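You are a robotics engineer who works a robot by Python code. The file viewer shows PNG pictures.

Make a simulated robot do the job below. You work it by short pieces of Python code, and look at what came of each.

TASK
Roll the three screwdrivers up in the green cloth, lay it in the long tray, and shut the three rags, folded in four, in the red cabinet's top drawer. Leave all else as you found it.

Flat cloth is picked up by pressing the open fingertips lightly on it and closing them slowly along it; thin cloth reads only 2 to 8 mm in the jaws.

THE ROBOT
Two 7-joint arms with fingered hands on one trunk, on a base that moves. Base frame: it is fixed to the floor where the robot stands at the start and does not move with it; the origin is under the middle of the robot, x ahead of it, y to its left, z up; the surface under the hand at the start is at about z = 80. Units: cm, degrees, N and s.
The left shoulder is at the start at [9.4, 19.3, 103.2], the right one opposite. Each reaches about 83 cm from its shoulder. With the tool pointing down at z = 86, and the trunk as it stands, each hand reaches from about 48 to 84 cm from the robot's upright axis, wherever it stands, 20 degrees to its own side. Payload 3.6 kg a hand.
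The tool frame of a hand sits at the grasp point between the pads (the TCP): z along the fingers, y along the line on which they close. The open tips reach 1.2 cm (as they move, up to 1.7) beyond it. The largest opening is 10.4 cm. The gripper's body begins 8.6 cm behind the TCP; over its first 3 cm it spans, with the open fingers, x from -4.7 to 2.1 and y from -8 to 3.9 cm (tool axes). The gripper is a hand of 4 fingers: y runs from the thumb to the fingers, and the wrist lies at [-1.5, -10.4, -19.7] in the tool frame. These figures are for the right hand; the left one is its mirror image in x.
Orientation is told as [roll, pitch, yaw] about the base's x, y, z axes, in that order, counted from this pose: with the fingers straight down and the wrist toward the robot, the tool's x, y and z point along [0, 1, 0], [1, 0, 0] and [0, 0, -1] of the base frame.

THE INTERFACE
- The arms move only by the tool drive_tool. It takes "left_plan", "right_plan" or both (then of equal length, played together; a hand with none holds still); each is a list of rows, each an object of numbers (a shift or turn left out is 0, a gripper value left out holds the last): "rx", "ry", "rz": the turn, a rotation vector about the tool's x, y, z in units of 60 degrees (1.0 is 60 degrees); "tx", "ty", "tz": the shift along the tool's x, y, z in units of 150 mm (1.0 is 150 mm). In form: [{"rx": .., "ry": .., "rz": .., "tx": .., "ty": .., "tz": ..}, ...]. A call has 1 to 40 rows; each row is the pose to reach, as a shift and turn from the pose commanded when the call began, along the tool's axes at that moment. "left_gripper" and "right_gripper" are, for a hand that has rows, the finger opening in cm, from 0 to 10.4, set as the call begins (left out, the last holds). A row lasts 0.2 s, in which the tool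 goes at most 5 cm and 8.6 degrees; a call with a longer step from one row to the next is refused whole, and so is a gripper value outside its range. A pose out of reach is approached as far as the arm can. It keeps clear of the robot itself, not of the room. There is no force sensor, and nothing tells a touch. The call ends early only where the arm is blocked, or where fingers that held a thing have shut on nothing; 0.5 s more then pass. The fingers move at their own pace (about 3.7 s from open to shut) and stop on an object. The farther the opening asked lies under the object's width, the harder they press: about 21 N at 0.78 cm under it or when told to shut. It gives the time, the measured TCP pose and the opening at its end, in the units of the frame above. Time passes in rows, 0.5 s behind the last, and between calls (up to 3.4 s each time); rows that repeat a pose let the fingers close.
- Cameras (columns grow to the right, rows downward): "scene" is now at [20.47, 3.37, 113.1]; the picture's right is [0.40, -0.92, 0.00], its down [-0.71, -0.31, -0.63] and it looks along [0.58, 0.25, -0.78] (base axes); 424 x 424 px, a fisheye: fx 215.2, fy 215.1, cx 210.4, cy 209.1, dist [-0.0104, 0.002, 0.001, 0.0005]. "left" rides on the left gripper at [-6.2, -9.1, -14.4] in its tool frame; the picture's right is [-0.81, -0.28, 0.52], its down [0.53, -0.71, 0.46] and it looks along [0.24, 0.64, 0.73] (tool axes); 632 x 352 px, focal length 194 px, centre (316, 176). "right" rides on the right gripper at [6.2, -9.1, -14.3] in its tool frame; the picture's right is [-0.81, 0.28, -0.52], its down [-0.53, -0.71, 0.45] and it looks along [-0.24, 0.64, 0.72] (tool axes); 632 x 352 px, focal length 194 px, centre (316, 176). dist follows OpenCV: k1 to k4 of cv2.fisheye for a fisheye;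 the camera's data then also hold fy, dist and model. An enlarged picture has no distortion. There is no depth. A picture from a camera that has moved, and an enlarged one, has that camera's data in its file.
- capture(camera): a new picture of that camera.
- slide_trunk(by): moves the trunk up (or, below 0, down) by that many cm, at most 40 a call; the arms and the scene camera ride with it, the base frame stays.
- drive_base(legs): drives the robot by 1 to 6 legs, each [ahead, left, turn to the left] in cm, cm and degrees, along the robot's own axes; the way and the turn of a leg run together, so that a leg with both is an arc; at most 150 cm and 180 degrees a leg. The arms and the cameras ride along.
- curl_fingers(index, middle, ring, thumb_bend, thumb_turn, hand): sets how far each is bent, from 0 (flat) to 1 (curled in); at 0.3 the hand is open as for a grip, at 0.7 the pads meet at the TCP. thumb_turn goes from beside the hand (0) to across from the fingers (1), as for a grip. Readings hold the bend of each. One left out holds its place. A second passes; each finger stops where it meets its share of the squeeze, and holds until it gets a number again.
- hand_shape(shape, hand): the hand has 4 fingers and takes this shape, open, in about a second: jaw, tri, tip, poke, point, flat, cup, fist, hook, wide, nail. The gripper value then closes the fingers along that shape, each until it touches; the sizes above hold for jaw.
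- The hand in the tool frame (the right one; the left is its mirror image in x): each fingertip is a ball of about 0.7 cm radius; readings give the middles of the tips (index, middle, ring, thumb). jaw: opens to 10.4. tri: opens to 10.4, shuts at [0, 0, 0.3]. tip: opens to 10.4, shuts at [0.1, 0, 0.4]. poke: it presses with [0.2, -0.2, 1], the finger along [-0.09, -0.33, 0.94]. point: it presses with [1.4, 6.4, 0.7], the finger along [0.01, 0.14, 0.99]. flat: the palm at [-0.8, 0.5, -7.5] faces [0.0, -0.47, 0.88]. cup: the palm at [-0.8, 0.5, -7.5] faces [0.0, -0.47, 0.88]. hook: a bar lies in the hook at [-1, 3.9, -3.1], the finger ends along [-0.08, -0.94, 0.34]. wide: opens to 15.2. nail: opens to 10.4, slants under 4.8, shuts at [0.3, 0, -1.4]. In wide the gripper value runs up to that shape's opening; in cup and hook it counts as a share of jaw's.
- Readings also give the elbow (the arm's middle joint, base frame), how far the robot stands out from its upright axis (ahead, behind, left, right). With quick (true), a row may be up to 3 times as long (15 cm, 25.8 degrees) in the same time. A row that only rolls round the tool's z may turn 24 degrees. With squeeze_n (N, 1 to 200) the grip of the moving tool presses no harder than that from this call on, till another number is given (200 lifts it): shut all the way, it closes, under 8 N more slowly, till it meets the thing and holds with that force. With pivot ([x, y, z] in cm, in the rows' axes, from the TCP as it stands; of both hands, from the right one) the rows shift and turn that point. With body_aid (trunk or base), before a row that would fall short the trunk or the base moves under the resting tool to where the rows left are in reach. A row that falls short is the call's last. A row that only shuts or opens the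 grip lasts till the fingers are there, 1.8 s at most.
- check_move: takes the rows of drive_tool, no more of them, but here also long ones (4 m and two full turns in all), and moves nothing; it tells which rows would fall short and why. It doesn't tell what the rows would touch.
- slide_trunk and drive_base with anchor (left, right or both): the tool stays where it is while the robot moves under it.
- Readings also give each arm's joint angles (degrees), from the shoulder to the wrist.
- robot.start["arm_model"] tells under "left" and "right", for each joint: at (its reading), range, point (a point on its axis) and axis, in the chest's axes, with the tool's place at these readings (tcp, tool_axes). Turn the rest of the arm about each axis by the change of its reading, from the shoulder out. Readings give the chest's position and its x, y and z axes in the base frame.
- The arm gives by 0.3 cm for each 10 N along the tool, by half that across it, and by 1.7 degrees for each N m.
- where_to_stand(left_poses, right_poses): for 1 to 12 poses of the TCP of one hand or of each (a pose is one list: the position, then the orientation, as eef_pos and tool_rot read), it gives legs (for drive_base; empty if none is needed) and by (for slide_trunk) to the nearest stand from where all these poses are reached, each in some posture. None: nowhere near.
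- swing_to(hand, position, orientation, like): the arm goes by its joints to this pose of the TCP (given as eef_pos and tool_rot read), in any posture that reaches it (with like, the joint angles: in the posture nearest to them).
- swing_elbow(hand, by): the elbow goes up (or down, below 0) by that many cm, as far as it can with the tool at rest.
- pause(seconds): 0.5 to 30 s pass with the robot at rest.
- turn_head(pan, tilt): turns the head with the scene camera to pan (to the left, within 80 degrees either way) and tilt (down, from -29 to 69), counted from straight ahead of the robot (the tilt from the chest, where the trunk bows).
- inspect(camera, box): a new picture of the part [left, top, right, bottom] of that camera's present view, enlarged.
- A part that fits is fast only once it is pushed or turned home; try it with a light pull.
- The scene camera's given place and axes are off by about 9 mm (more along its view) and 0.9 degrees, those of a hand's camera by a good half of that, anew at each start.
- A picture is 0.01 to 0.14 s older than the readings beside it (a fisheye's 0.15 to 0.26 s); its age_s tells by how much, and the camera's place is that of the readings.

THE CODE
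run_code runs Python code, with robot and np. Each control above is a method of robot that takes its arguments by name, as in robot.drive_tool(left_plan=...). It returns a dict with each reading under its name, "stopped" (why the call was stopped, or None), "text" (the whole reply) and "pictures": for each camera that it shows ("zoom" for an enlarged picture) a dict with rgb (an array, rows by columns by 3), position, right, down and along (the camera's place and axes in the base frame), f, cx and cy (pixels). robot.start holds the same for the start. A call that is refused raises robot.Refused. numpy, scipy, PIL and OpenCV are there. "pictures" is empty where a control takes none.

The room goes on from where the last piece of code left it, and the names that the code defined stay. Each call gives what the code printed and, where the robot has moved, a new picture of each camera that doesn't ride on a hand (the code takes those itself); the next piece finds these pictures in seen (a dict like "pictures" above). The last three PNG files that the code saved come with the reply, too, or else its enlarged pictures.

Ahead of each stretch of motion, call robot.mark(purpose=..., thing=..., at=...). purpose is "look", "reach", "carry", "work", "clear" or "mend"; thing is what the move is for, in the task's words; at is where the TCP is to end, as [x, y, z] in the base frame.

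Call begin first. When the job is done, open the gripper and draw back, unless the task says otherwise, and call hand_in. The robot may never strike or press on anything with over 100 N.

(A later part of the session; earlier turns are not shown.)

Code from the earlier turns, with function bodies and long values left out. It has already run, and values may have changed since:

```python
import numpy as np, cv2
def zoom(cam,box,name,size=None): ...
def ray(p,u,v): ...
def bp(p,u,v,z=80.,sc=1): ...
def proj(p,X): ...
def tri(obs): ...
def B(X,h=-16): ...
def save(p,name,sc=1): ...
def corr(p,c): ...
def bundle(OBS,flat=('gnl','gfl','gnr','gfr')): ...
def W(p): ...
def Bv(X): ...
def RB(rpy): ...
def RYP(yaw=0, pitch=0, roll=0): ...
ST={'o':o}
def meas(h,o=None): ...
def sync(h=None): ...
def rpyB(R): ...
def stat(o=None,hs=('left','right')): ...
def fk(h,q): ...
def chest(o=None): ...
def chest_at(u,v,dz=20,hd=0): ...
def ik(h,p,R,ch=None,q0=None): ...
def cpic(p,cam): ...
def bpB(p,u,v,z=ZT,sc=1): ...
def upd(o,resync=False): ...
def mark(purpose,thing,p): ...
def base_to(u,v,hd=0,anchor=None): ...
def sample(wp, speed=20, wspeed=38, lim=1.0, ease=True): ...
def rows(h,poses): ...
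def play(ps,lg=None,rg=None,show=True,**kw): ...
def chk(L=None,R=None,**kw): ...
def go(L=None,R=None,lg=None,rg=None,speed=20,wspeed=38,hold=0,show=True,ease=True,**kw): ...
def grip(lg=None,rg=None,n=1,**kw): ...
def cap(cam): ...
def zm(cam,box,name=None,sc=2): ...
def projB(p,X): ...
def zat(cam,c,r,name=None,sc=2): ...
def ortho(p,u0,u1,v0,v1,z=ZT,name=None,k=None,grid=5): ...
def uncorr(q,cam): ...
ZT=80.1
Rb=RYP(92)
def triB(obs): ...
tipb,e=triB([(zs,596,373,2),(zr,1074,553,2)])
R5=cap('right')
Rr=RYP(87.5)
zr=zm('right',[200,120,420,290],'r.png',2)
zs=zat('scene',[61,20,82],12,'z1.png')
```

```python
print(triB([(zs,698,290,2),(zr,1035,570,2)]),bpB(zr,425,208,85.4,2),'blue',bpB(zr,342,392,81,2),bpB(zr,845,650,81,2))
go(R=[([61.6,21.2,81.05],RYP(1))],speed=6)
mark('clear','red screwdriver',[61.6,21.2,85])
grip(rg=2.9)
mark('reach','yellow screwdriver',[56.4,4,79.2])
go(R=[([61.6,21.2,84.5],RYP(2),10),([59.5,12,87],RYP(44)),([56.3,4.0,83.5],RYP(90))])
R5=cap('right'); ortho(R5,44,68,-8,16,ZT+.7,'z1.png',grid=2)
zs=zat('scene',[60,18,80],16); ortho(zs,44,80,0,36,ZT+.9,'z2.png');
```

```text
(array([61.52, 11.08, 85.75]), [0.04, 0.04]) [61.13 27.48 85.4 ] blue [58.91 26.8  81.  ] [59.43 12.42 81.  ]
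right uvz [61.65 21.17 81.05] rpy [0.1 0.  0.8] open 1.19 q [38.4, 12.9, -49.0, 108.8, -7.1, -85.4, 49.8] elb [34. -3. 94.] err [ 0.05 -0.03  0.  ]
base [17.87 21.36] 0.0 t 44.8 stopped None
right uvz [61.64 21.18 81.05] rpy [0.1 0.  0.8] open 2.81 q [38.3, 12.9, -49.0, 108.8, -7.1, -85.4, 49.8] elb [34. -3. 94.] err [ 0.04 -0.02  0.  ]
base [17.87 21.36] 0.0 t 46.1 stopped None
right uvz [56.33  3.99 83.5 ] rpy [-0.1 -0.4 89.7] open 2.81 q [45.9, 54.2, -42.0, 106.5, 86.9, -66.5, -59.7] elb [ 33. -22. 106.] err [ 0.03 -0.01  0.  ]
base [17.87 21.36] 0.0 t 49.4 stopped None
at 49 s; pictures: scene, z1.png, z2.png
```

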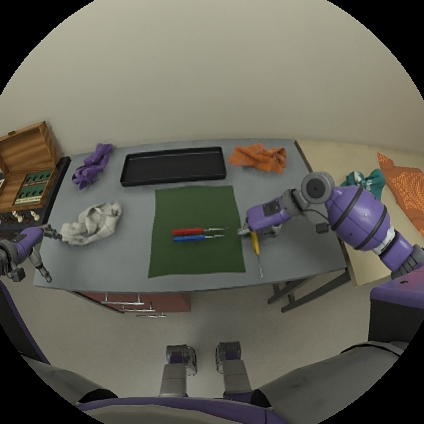

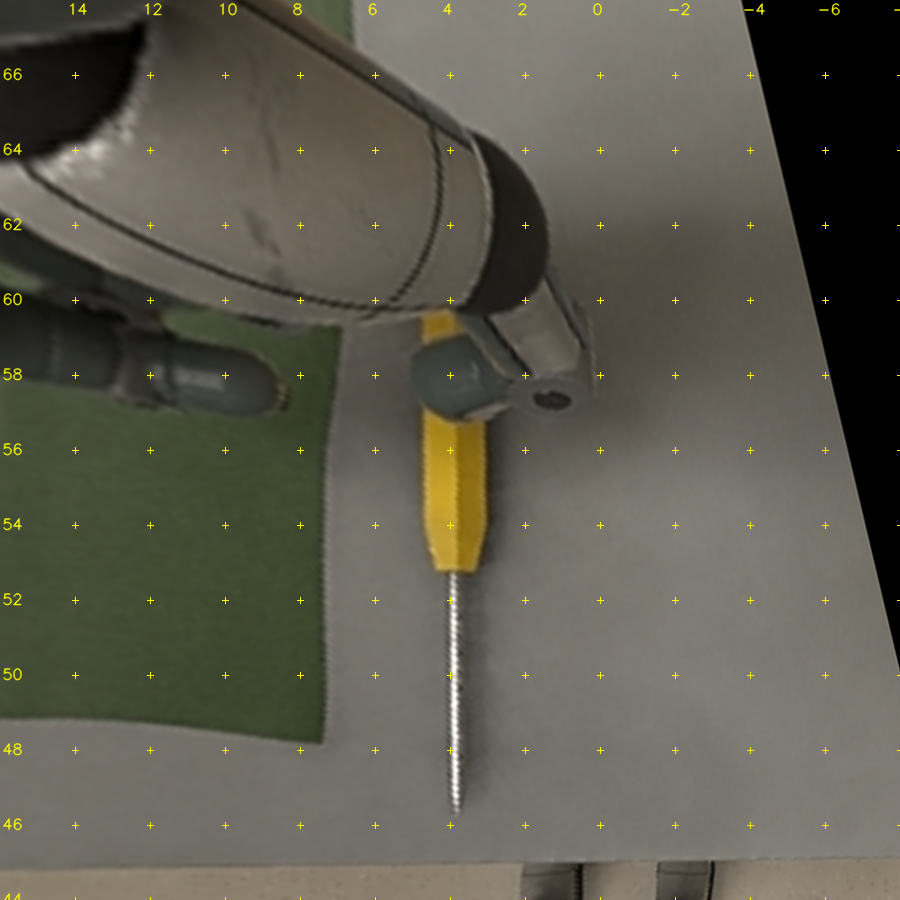

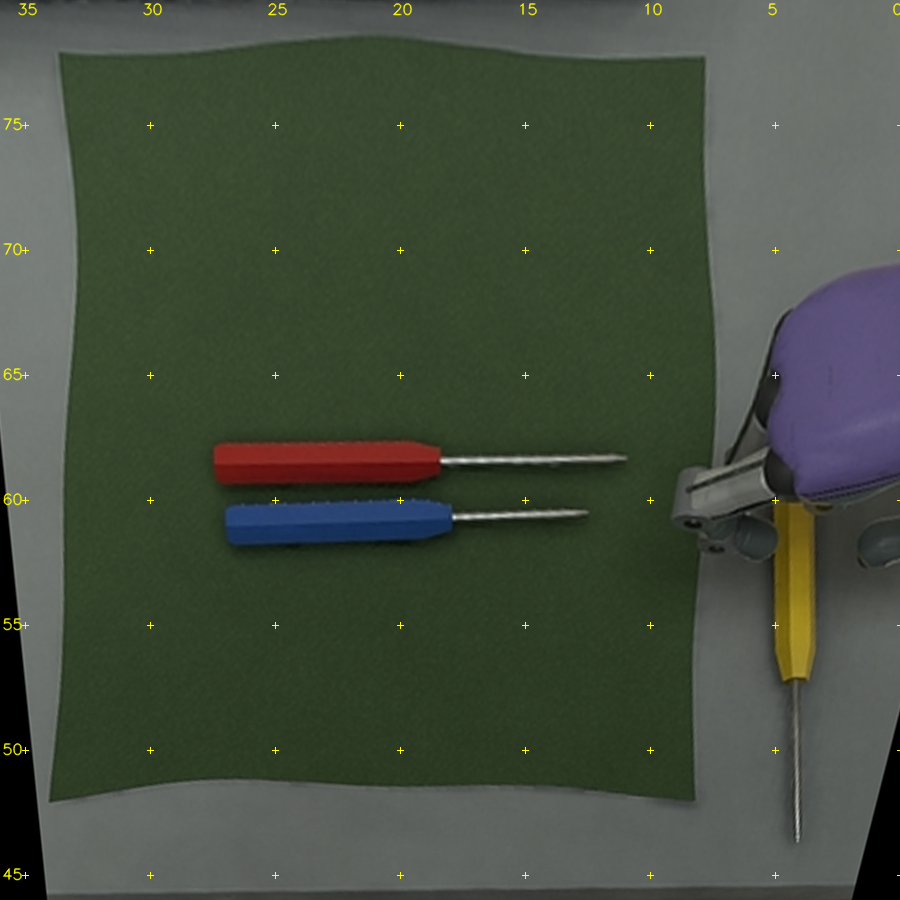

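```python
Ry_=RYP(90)
go(R=[([56.3,3.95,80.2],Ry_,10),([56.3,3.95,79.1],Ry_,4)])
grip(rg=0,squeeze_n=5); print(ST['o']['right_fingertips'])
mark('carry','yellow screwdriver',[60.4,20.1,81.1])
go(R=[([56.3,3.95,82.3],Ry_,4),([56.8,5.5,86],RYP(80),12),([59,14,87],RYP(38)),([60.45,20.1,83.5],RYP(1.5))])
zr=zm('right',[160,90,420,290],'r.png',2); zs=zat('scene',[61,20,82],12,'z1.png')
```

```text
right uvz [56.36  4.04 79.31] rpy [-0.2 -0.1 90. ] open 2.9 q [43.8, 51.0, -43.7, 100.5, 85.0, -63.9, -64.9] elb [ 33. -21. 104.] err [0.06 0.09 0.21]
base [17.87 21.36] 0.0 t 50.7 stopped None
right uvz [56.35  4.06 79.26] rpy [-0.1 -0.2 90. ] open 1.36 q [43.8, 50.9, -43.7, 100.4, 84.9, -63.8, -64.9] elb [ 33. -21. 104.] err [0.05 0.11 0.16]
base [17.87 21.36] 0.0 t 52.2 stopped None
[[0.28, 1.32, -1.48], [-0.88, -0.36, -5.17], [-2.51, -0.67, -6.04], [0.28, -1.54, -1.47]]
right uvz [60.4  20.14 83.54] rpy [0.1 0.3 1.4] open 1.28 q [38.8, 15.3, -48.8, 115.5, -4.8, -90.5, 49.3] elb [34. -4. 94.] err [-0.05  0.04  0.04]
base [17.87 21.36] 0.0 t 56.2 stopped None
at 56 s; pictures: scene, r.png, z1.png
```

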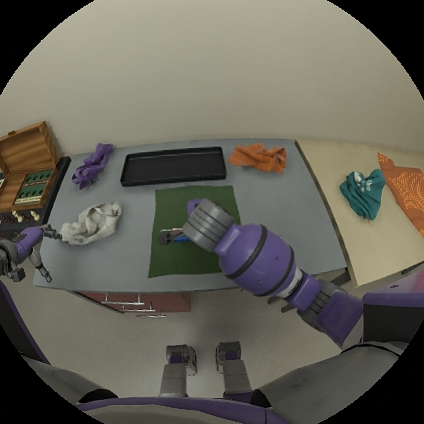

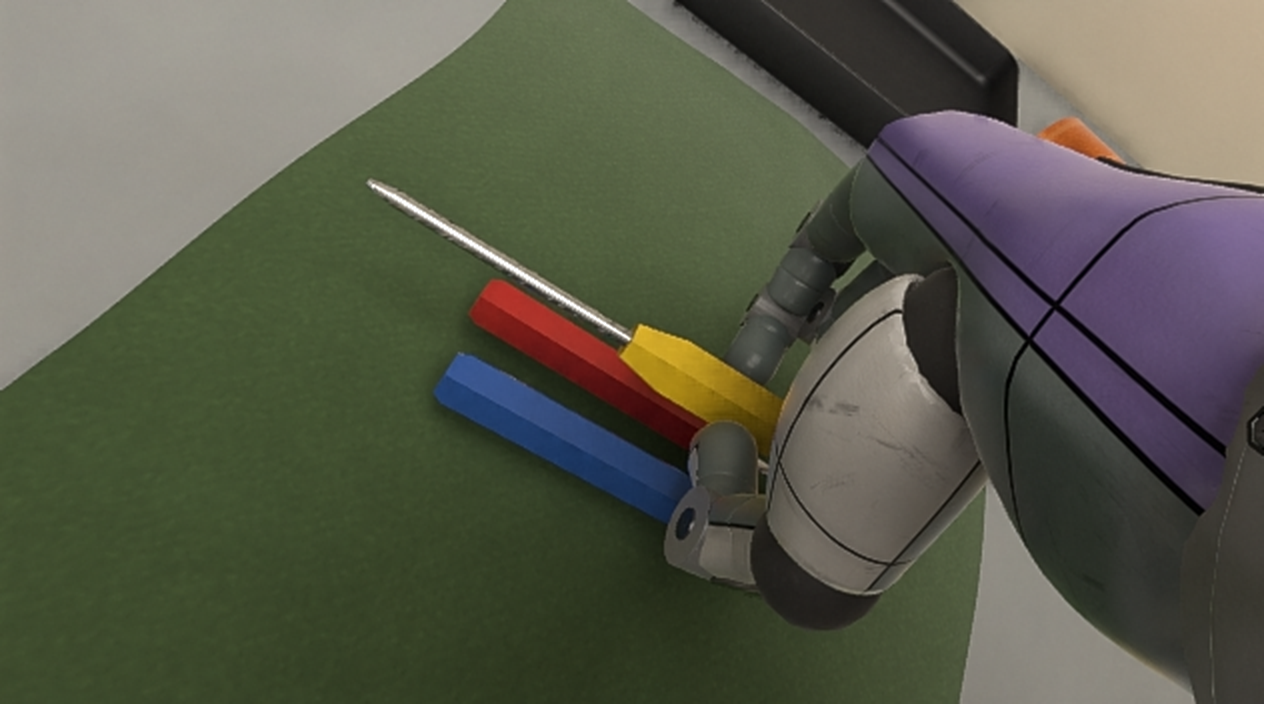

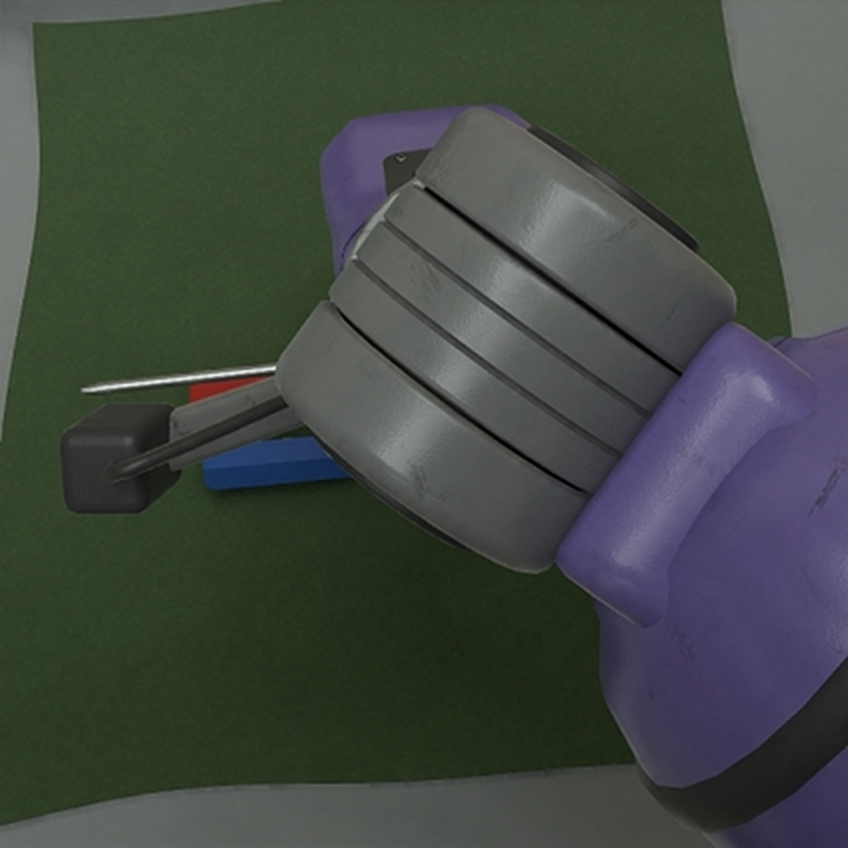

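```python
go(R=[([60.45,20.1,81.1],RYP(1))],speed=6)
mark('clear','yellow screwdriver',[57,15,86])
grip(rg=2.9,show=False)
go(R=[([60.45,20.1,84],RYP(1),10),([55,13,87],RYP(0))])
upd(robot.hand_shape(shape='jaw',hand='right'))
Rp=RYP(0,-2)
mark('reach','green cloth',[51,20.7,81.1])
Lw=[([50.5,40,89],RYP(0,-1),13),([51.1,30.7,84],Rp,8)]; Rw=[([53,11.7,86],Rp),([51.1,10.7,84],Rp)]
chk(L=Lw+[([51.1,30.7,81],Rp),([57,30.7,85.5],RYP(0,12)),([64,30.7,82.5],RYP(0,30))],R=Rw+[([51.1,10.7,81],Rp),([57,10.7,85.5],RYP(0,12)),([64,10.7,82.5],RYP(0,30))])
go(L=Lw,R=Rw,lg=3.1,rg=3.1)
print(ST['o']['left_fingertips'],ST['o']['right_fingertips'])
Rr_=cap('right'); Ll_=cap('left'); save(Rr_,'r.png',2); save(Ll_,'l.png',2)
print(ST['o']['left_opening'])
```

```text
right uvz [60.46 20.05 81.1 ] rpy [0.  0.2 1. ] open 1.28 q [37.7, 16.1, -50.2, 112.0, -5.9, -86.1, 51.3] elb [34. -4. 94.] err [ 0.01 -0.05  0.  ]
base [17.87 21.36] 0.0 t 57.3 stopped None
right uvz [55.   13.   87.07] rpy [ 0.3 -0.1  0.2] open 2.81 q [31.2, 28.4, -43.6, 135.4, -0.9, -96.2, 50.4] elb [ 30. -11.  95.] err [-0.    0.    0.07]
base [17.87 21.36] 0.0 t 60.3 stopped None
20 rows: left hand would fall short: row 2, 3, 4, 5, 6, 7, 8, 9, 10, 11, 12, 13, 14, 15 (row 2: joint 4 at its end (1 is at the shoulder); short by 0.4 cm and 0.0 degrees; another posture of the arm reaches the last pose; with body_aid the robot looks for a place from which the rows are in reach)
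left fingertips at the last pose, as now bent (base frame): [[74.5, 9.9, 79.3], [75.0, 11.5, 79.2], [75.8, 13.1, 79.5], [65.0, 13.3, 85.3]]
right fingertips at the last pose, as now bent (base frame): [[69.4, -8.2, 79.3], [68.7, -9.8, 79.3], [68.1, -11.2, 79.7], [59.5, -5.9, 85.3]]
!! off left wanted [51.1 30.7 84. ] [ 0. -2.  0.]
!! off right wanted [51.1 10.7 84. ] [ 0. -2.  0.]
clock: 62.4
left_eef_pos: [62.52, 37.01, 91.56]
left_tool_rot: [0.0, -0.1, -16.0]
left_opening: 4.06
left_shape: jaw
left_bend: [0.56, 0.56, 0.56, 0.51, 1.0]
left_fingertips: [[-0.55, 2.61, 0.4], [1.16, 2.61, 0.44], [2.69, 2.57, 0.03], [-0.08, -2.82, 0.27]]
left_joint angles: [-15.0, 45.5, 26.0, 144.0, 38.8, -72.4, 24.6]
left_elbow: [29.9, 57.7, 104.8]
left hand out of reach, approached as far as the arm can: row 3 (row 3: joint 4 at its end (1 is at the shoulder); short by 2.9 cm and 0.0 degrees)
right_eef_pos: [55.62, -2.88, 86.74]
right_tool_rot: [0.1, -0.8, -16.1]
right_opening: 4.49
right_shape: jaw
right_bend: [0.56, 0.56, 0.55, 0.49, 1.0]
right_fingertips: [[0.56, 2.54, 0.42], [-1.12, 2.47, 0.39], [-2.72, 2.69, 0.04], [0.04, -3.37, 0.3]]
right_joint angles: [29.3, 29.6, -44.1, 136.6, -2.8, -95.1, 51.2]
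right_elbow: [24.7, -19.1, 95.5]
left joints allow a turn about the tool's z of: [240.0, 0.0]
right joints allow a turn about the tool's z of: [50.0, -270.0]
trunk travel left (down, up): [-46.0, 7.7]
robot x, y, heading: [23.07, 15.61, -16.0]
stands out: [42.0, 26.0, 50.0, 40.0]
chest position: [26.58, 14.58, 123.85]
chest axes: [[0.8914, -0.2546, -0.3748], [0.2746, 0.9616, 0.0], [0.3604, -0.1029, 0.9271]]
head pan, tilt: [-4.9, 54.9]
Traceback (most recent call last):
  File "code27", line 11, in <module>
    go(L=Lw,R=Rw,lg=3.1,rg=3.1)
    ~~^^^^^^^^^^^^^^^^^^^^^^^^^
  File "code11", line 69, in go
    return play(ps,lg,rg,show,**kw)
  File "code11", line 60, in play
    print(o['text']); sync(); ST['bad']=True; raise RuntimeError('move fell short')
                                              ^^^^^^^^^^^^^^^^^^^^^^^^^^^^^^^^^^^^^
RuntimeError: move fell short
at 62 s; pictures: scene
```

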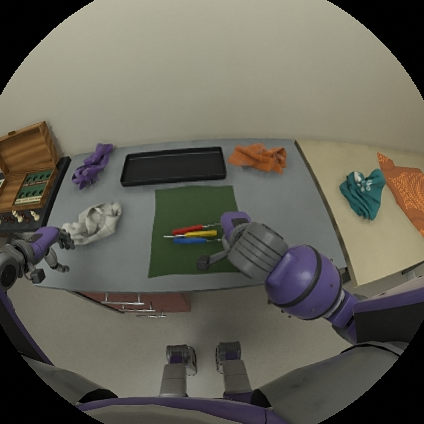

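```python
_play=play
def play(ps,lg=None,rg=None,show=True,check=True,**kw):
    N=len(next(iter(ps.values())))
    if check and N>1:
        st=int(np.ceil(N/40)); t=robot.check_move(**{h+'_plan':rows(h,ps[h][::-1][::st][::-1]) for h in ps})['text']
        if 'fall short' in t or 'every row is in reach' not in t: print(t); raise RuntimeError('check failed, nothing moved')
    return _play(ps,lg,rg,show,**kw)
Lw=[([53,47,87],RYP(0,-1),15),([52,37,84.5],Rp,15),([51.1,30.7,83.3],Rp,12)]; Rw=[([53,11.7,85.5],Rp),([52,11,84.3],Rp),([51.1,10.7,83.3],Rp)]
chk(L=Lw+[([51.1,30.7,81],Rp),([57,30.7,85.5],RYP(0,12)),([64,30.7,82.5],RYP(0,30))],R=Rw+[([51.1,10.7,81],Rp),([57,10.7,85.5],RYP(0,12)),([64,10.7,82.5],RYP(0,30))])
go(L=Lw,R=Rw,lg=3.1,rg=3.1)
print(ST['o']['left_fingertips'],ST['o']['right_fingertips'])
Rr_=cap('right'); Ll_=cap('left'); save(Rr_,'r.png',2); save(Ll_,'l.png',2)
```

```text
15 rows: every row is in reach
left fingertips at the last pose, as now bent (base frame): [[71.7, 10.7, 81.1], [72.1, 12.3, 81.0], [72.8, 13.8, 81.4], [67.7, 12.5, 83.6]]
right fingertips at the last pose, as now bent (base frame): [[66.4, -7.4, 81.0], [65.9, -9.0, 81.0], [65.7, -10.6, 81.3], [62.1, -6.8, 83.6]]
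left uvz [51.11 30.62 83.38] rpy [-0.1 -2.1 -0.2] open 3.07 q [7.3, 17.8, -31.0, 136.8, -15.0, -82.6, 34.1] elb [18. 49. 93.] err [ 0.01 -0.08  0.08]
right uvz [51.14 10.6  83.28] rpy [-0.1 -1.8 -0.1] open 3.02 q [20.0, 35.8, -44.9, 137.5, -8.7, -86.0, 55.2] elb [ 25. -14.  97.] err [ 0.04 -0.1  -0.02]
base [17.87 21.36] 0.0 t 65.2 stopped None
[[-0.6, 2.24, 0.39], [1.07, 2.3, 0.4], [2.7, 2.35, -0.05], [0.0, -2.46, 0.31]] [[0.64, 2.3, 0.43], [-1.13, 2.38, 0.3], [-2.78, 2.31, -0.02], [-0.07, -2.33, 0.33]]
at 65 s; pictures: scene, r.png, l.png
```

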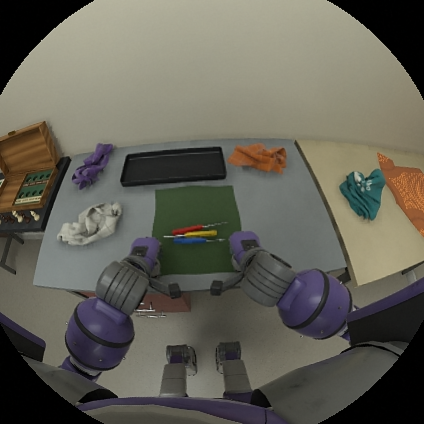

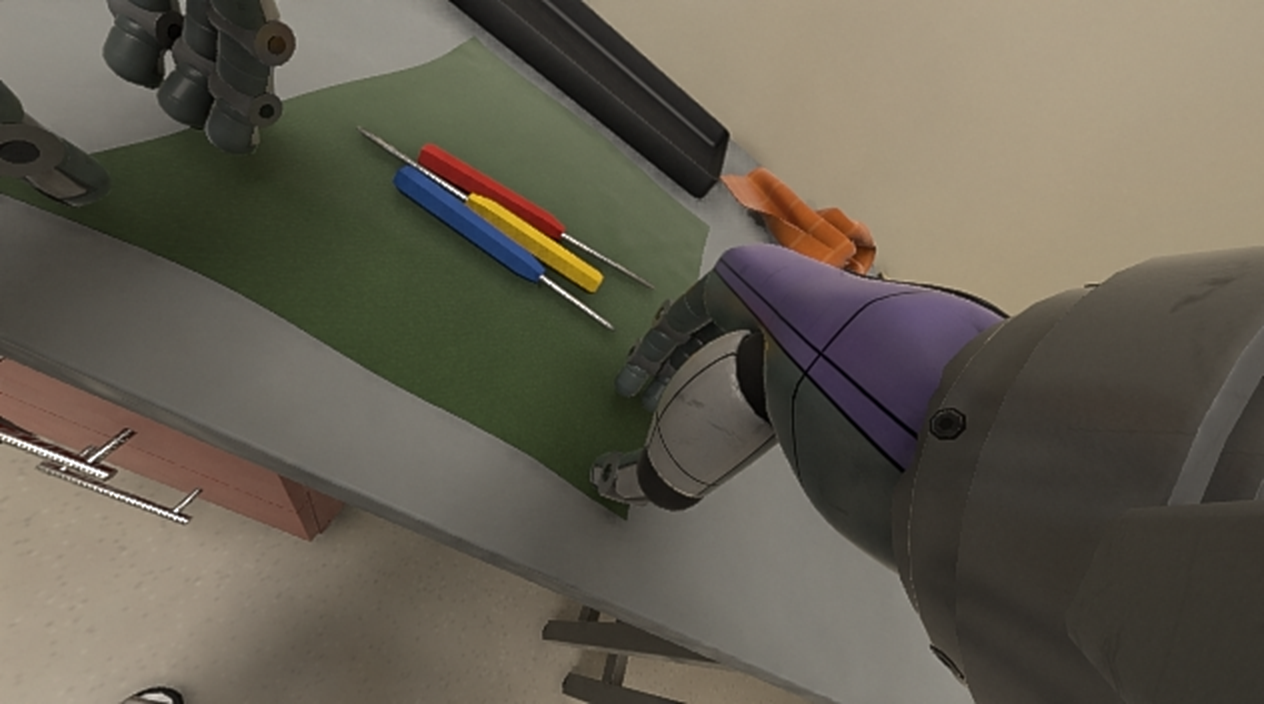

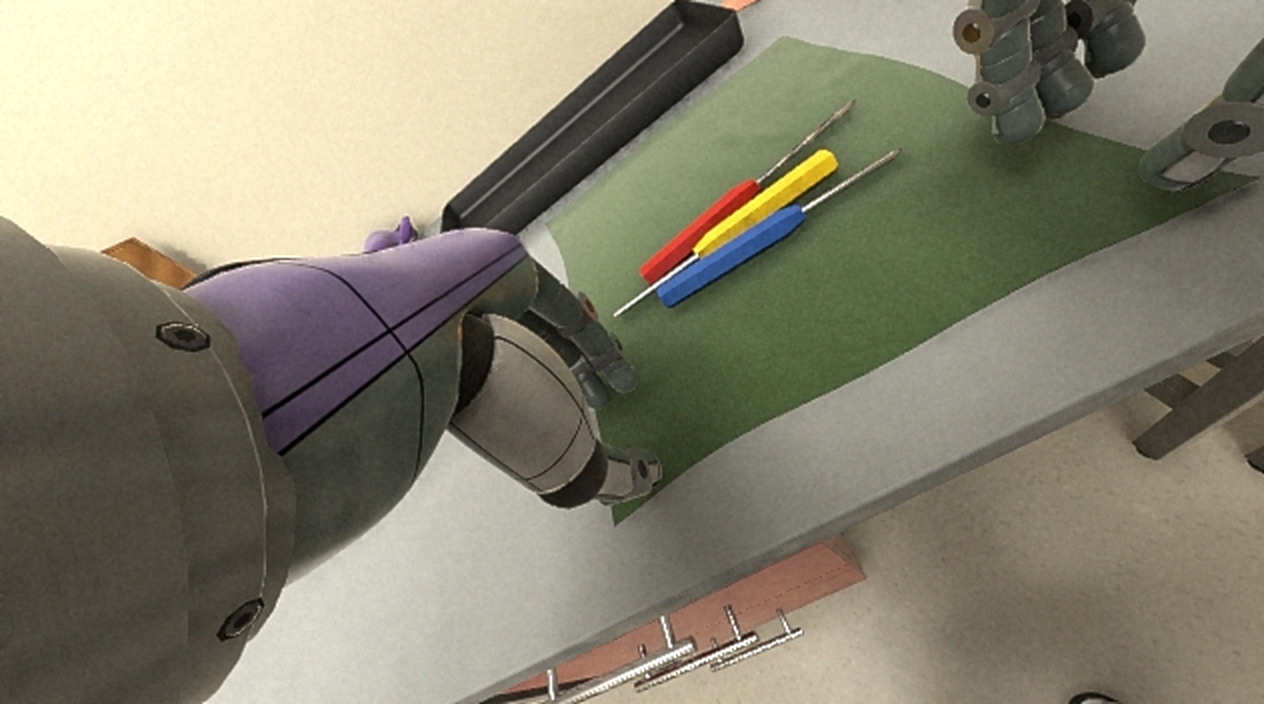

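```python
zs=zat('scene',[60,20,80],16); ortho(zs,44,80,2,38,ZT+.9,'z2.png')
go(L=[([51.1,30.7,81.1],Rp)],R=[([51.1,10.7,81.1],Rp)],speed=5)
print(ST['o']['left_fingertips'],ST['o']['right_fingertips'])
mark('work','green cloth',[52.2,20.7,81.1])
go(L=[([52.2,30.7,81.1],Rp)],R=[([52.2,10.7,81.1],Rp)],speed=1.2,lg=0,rg=0,hold=3,squeeze_n=20,ease=False)
print(ST['o']['left_fingertips'],ST['o']['right_fingertips'])
Rr_=cap('right'); Ll_=cap('left'); save(Rr_,'r.png',2); save(Ll_,'l.png',2)
```

```text
left uvz [51.12 30.7  81.31] rpy [-0.2 -2.1 -0.2] open 3.1 q [6.0, 18.3, -30.8, 133.3, -15.4, -77.9, 35.4] elb [17. 49. 94.] err [ 0.02 -0.    0.21]
right uvz [51.13 10.63 81.34] rpy [-0.  -1.8 -0.1] open 3.04 q [18.6, 35.8, -45.3, 134.1, -10.1, -81.9, 56.2] elb [ 24. -14.  97.] err [ 0.03 -0.07  0.24]
base [17.87 21.36] 0.0 t 66.4 stopped None
[[-0.6, 2.24, 0.39], [1.07, 2.3, 0.4], [2.7, 2.35, -0.05], [0.06, -2.37, 0.34]] [[0.64, 2.3, 0.43], [-1.13, 2.38, 0.3], [-2.78, 2.31, -0.02], [0.0, -2.33, 0.3]]
left uvz [52.22 30.65 81.27] rpy [-0.2 -2.  -0.2] open 0.0 q [7.9, 17.7, -30.3, 132.0, -14.3, -78.2, 34.7] elb [18. 49. 93.] err [ 0.02 -0.05  0.17]
right uvz [52.21 10.65 81.26] rpy [ 0.  -1.9 -0.1] open 0.0 q [20.0, 35.1, -44.8, 132.7, -8.9, -81.6, 55.4] elb [ 25. -14.  96.] err [ 0.01 -0.05  0.16]
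base [17.87 21.36] 0.0 t 68.4 stopped None
[[-0.72, 0.35, 0.37], [1.16, 0.03, 0.39], [2.7, 0.05, 0.07], [0.09, -0.39, 0.34]] [[0.71, 0.27, 0.43], [-0.98, 0.23, 0.32], [-2.75, -0.02, 0.11], [-0.09, -0.18, 0.35]]
at 69 s; pictures: scene, z2.png, r.png, l.png
```

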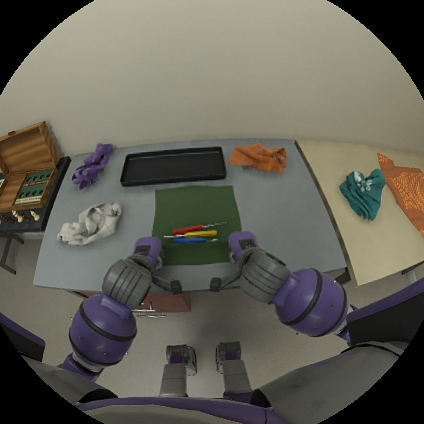

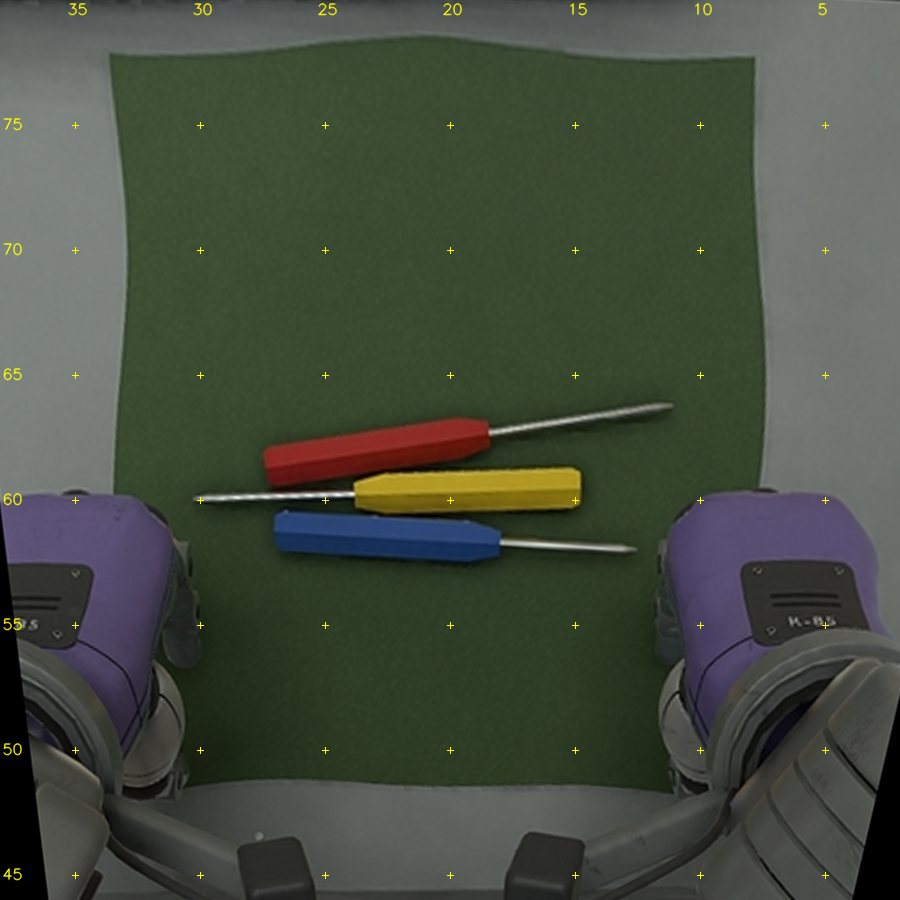

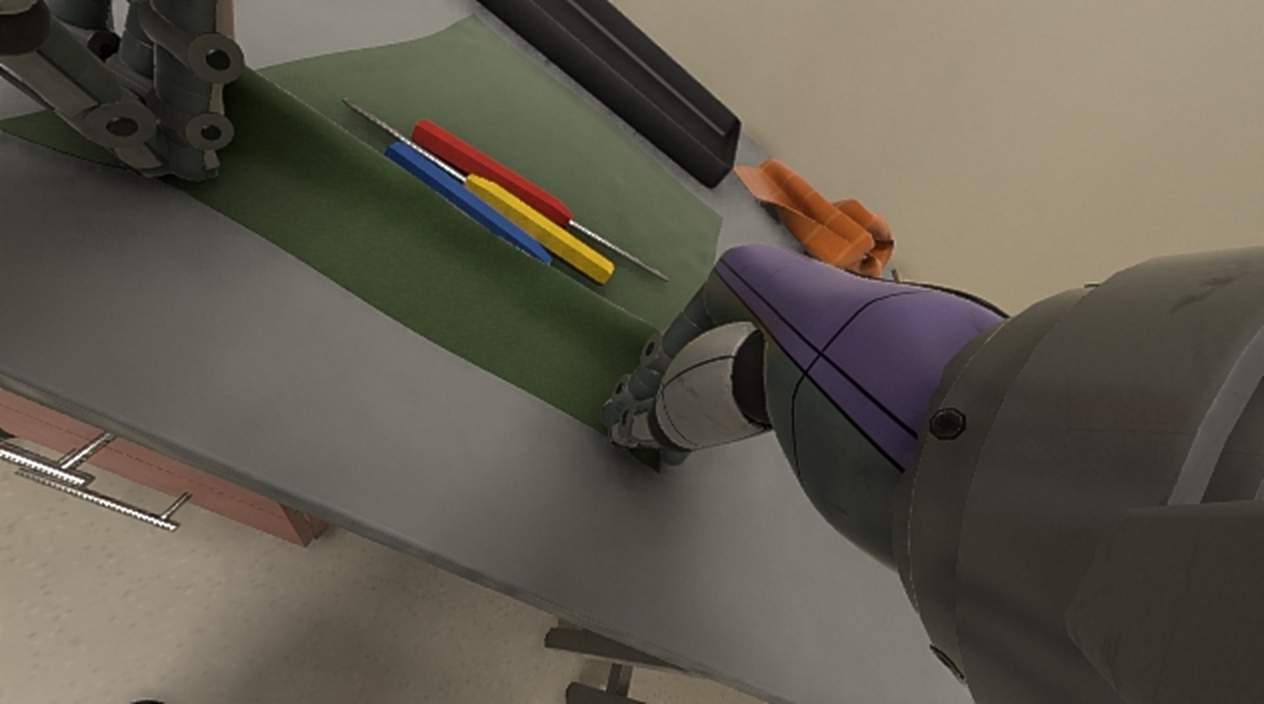

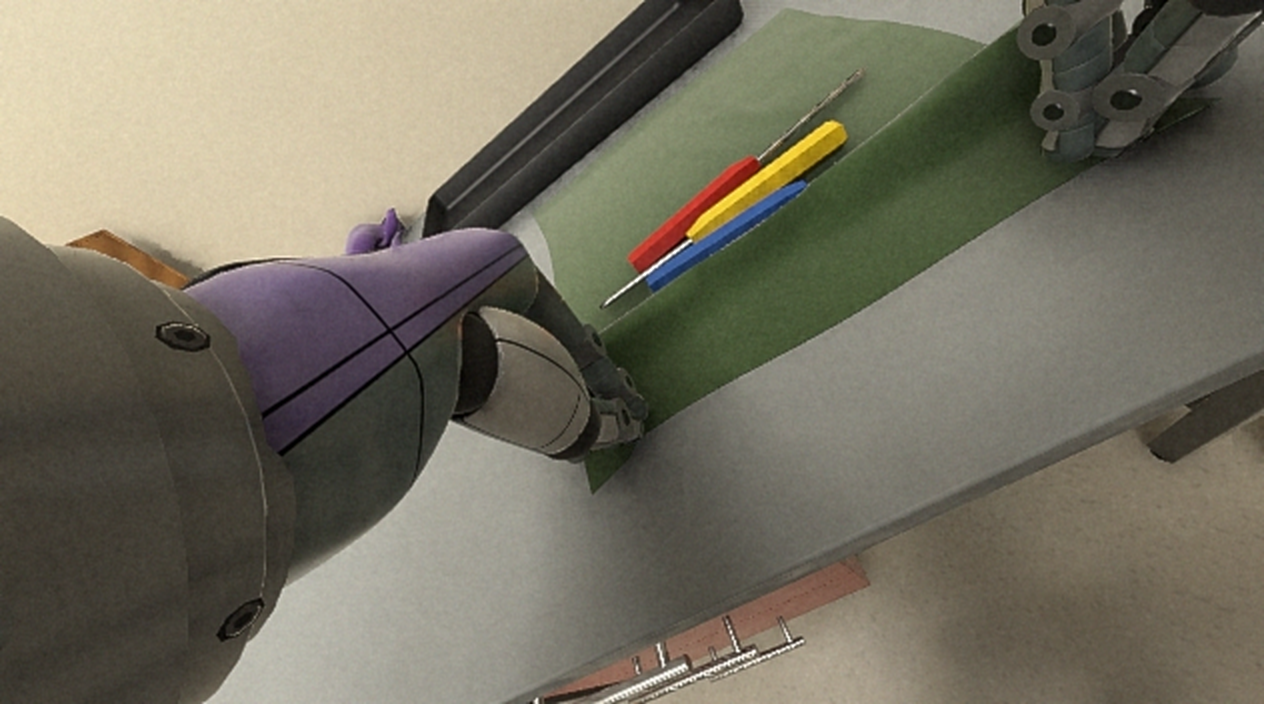

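```python
zm('right',[0,30,140,110],'z1.png',2); zm('left',[490,20,630,100],'z2.png',2); zm('right',[260,170,380,250],'z3.png',2)
print(ST['o']['text'])
```

```text
clock: 68.4
left_eef_pos: [58.65, 15.07, 81.27]
left_tool_rot: [-0.2, -2.0, -16.2]
left_opening: 0.0
left_shape: jaw
left_bend: [0.7, 0.72, 0.72, 0.7, 1.0]
left_fingertips: [[-0.72, 0.35, 0.37], [1.16, 0.03, 0.39], [2.7, 0.05, 0.07], [0.09, -0.39, 0.34]]
left_joint angles: [7.9, 17.7, -30.3, 132.0, -14.3, -78.2, 34.7]
left_elbow: [31.1, 41.7, 93.2]
right_eef_pos: [53.12, -4.15, 81.26]
right_tool_rot: [0.0, -1.9, -16.1]
right_opening: 0.0
right_shape: jaw
right_bend: [0.7, 0.71, 0.72, 0.7, 1.0]
right_fingertips: [[0.71, 0.27, 0.43], [-0.98, 0.23, 0.32], [-2.75, -0.02, 0.11], [-0.09, -0.18, 0.35]]
right_joint angles: [20.0, 35.1, -44.8, 132.7, -8.9, -81.6, 55.4]
right_elbow: [19.7, -20.4, 96.3]
left joints allow a turn about the tool's z of: [300.0, -20.0]
right joints allow a turn about the tool's z of: [70.0, -300.0]
trunk travel left (down, up): [-46.0, 7.7]
robot x, y, heading: [23.07, 15.61, -16.0]
stands out: [38.0, 26.0, 34.0, 43.0]
chest position: [26.55, 14.58, 123.85]
chest axes: [[0.8915, -0.2547, -0.3747], [0.2747, 0.9615, 0.0], [0.3603, -0.1029, 0.9272]]
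head pan, tilt: [-4.9, 54.9]
at 69 s; pictures: z1.png, z2.png, z3.png
```

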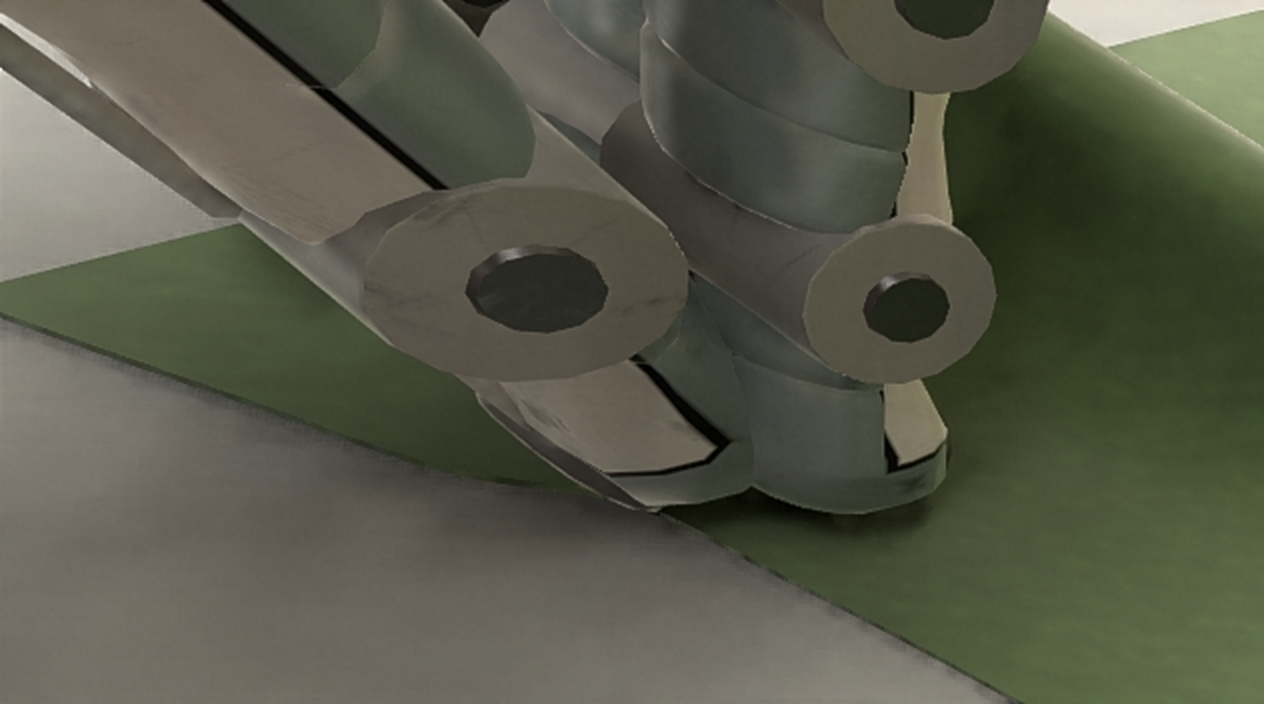

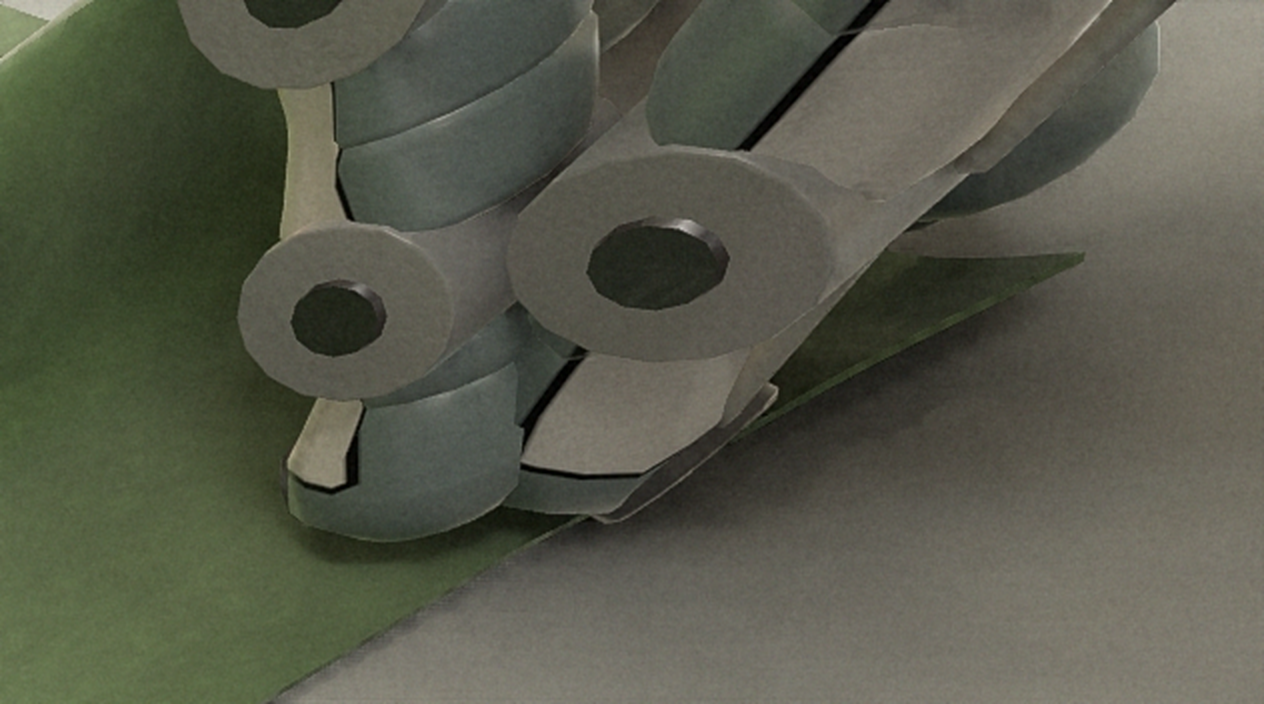

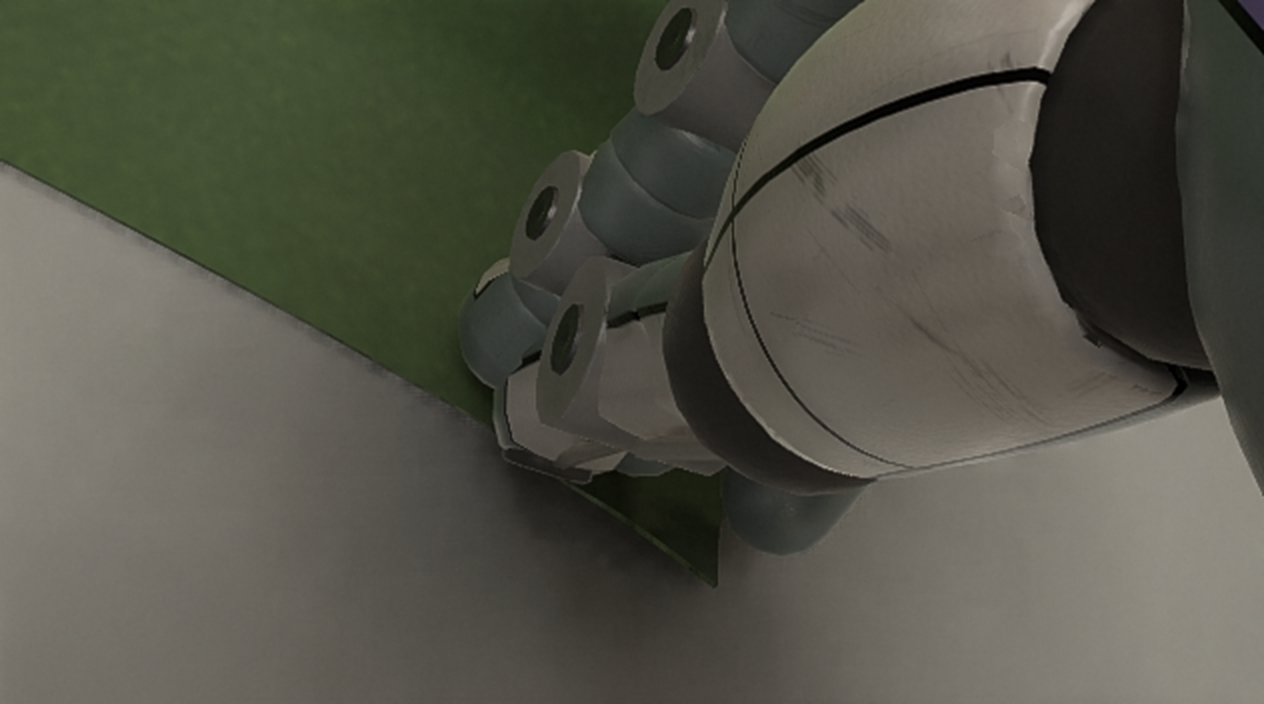

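```python
mark('mend','green cloth',[51.1,20.7,81.0])
go(L=[([51.2,30.7,81.1],Rp)],R=[([51.2,10.7,81.1],Rp)],speed=1.2,lg=3.4,rg=3.4,hold=2,ease=False,show=False)
Rp=RYP(0,2)
go(L=[([51.2,30.7,80.95],Rp)],R=[([51.2,10.7,80.95],Rp)],speed=2,wspeed=10,ease=False)
print(ST['o']['left_fingertips'],ST['o']['right_fingertips'])
zm('right',[0,20,160,120],'z1.png',2); zm('left',[470,10,630,110],'z2.png',2); save(cap('right'),'r.png',2)
```

```text
left uvz [51.24 30.64 81.26] rpy [-0.1  1.4 -0.2] open 3.45 q [8.3, 17.0, -30.0, 132.5, -12.2, -82.3, 33.5] elb [19. 48. 93.] err [ 0.04 -0.06  0.31]
right uvz [51.33 10.68 81.28] rpy [ 0.1  1.3 -0.1] open 3.36 q [21.0, 35.3, -44.9, 133.2, -5.2, -84.4, 55.2] elb [ 25. -14.  97.] err [ 0.13 -0.02  0.33]
base [17.87 21.36] 0.0 t 71.5 stopped None
[[-0.51, 2.3, 0.37], [1.06, 2.42, 0.4], [2.76, 2.41, 0.02], [0.13, -2.6, 0.37]] [[0.62, 2.24, 0.43], [-1.11, 2.49, 0.43], [-2.85, 2.51, -0.03], [0.03, -2.43, 0.23]]
at 71 s; pictures: scene, z1.png, z2.png, r.png
```

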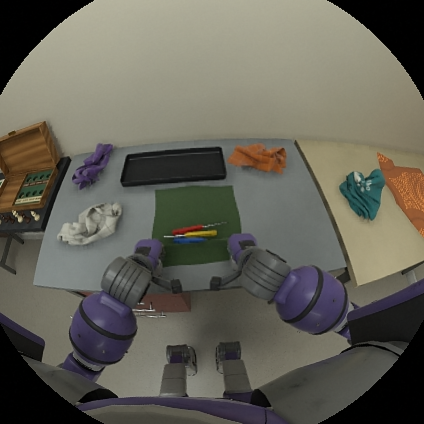

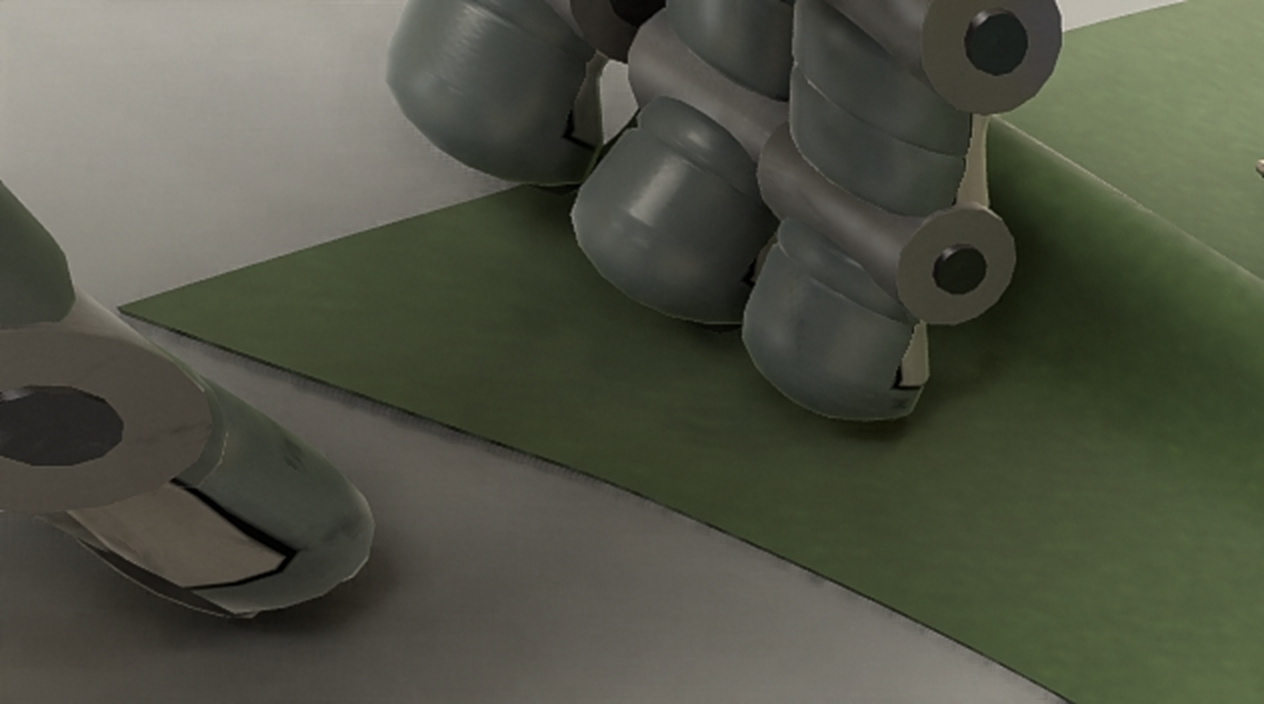

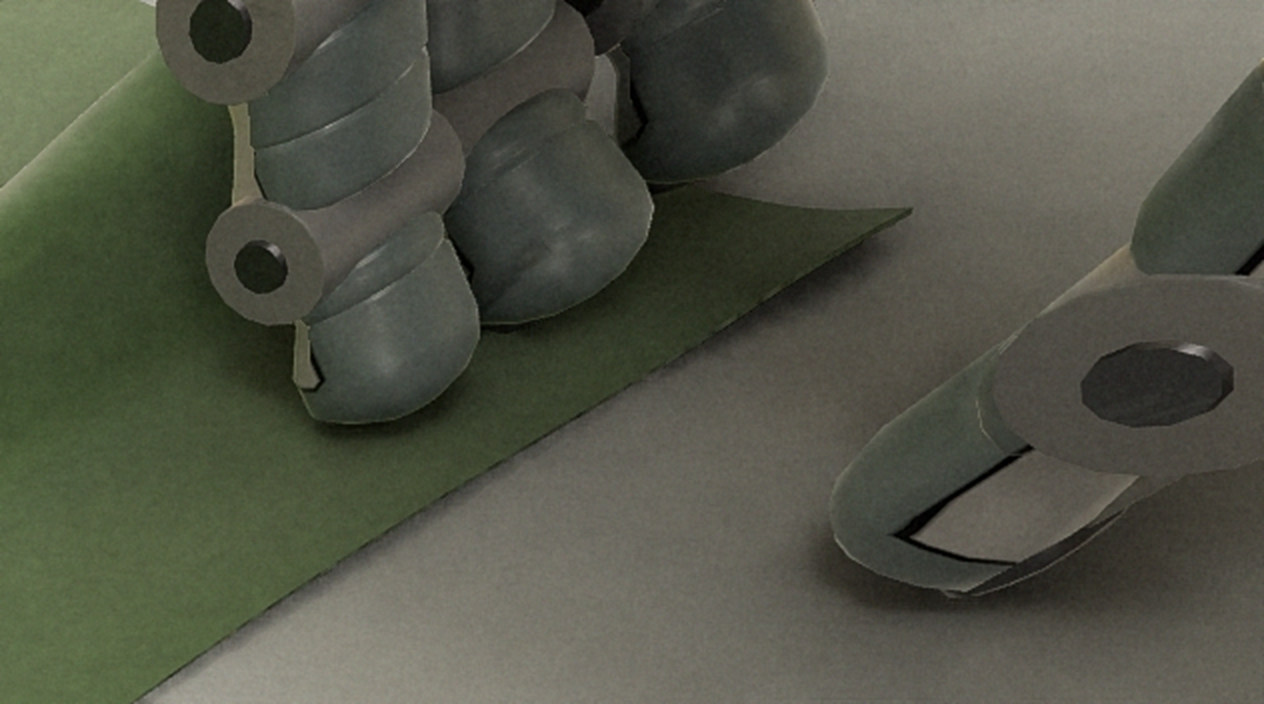

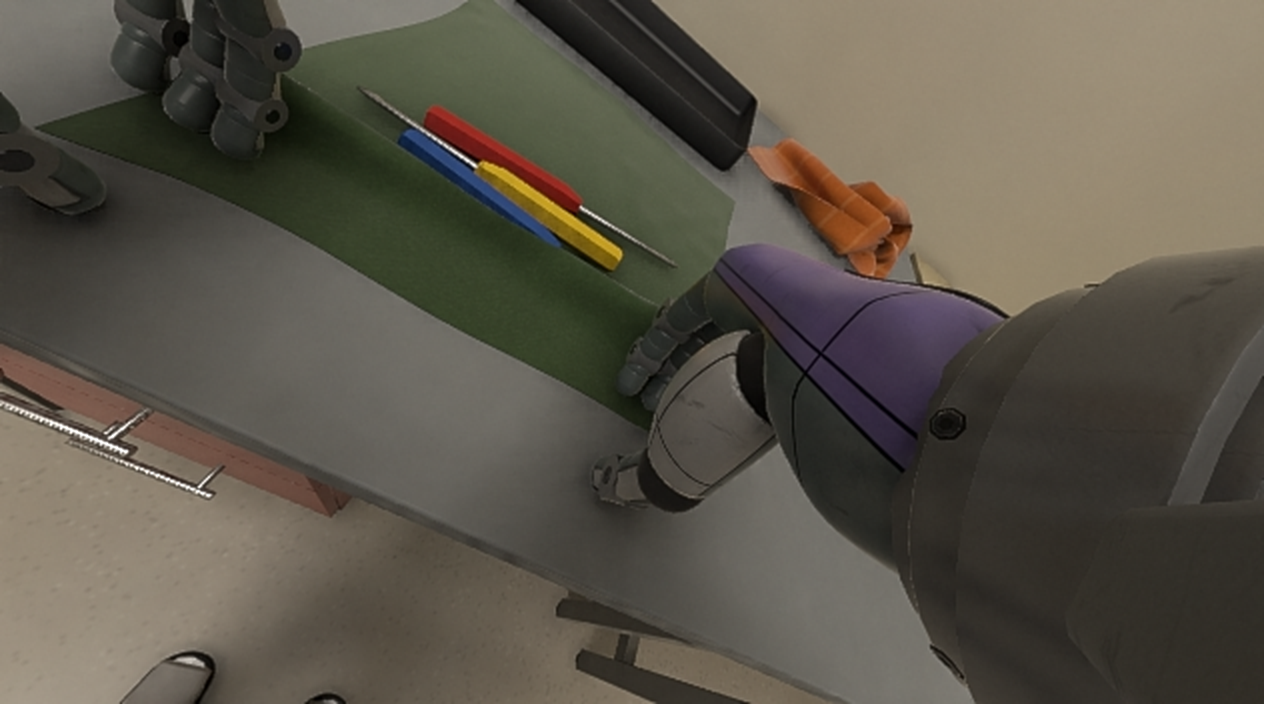

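```python
go(L=[([48.1,30.7,81.05],Rp)],R=[([48.1,10.7,81.05],Rp)],speed=4)
Rr_=cap('right'); Ll_=cap('left'); save(Rr_,'r.png',2); save(Ll_,'l.png',2)
ortho(Rr_,42,66,8,36,ZT+.1,'z1.png',grid=2);
```

```text
left uvz [48.16 30.65 81.26] rpy [-0.1  1.4 -0.3] open 3.42 q [3.2, 19.0, -31.8, 136.5, -15.5, -81.5, 35.6] elb [16. 49. 94.] err [ 0.06 -0.05  0.21]
right uvz [48.3  10.66 81.3 ] rpy [-0.1  1.6 -0.1] open 3.33 q [16.6, 36.6, -46.3, 137.2, -9.3, -85.3, 56.7] elb [ 23. -15.  97.] err [ 0.2  -0.04  0.25]
base [17.87 21.36] 0.0 t 72.8 stopped None
at 73 s; pictures: scene, r.png, l.png, z1.png
```

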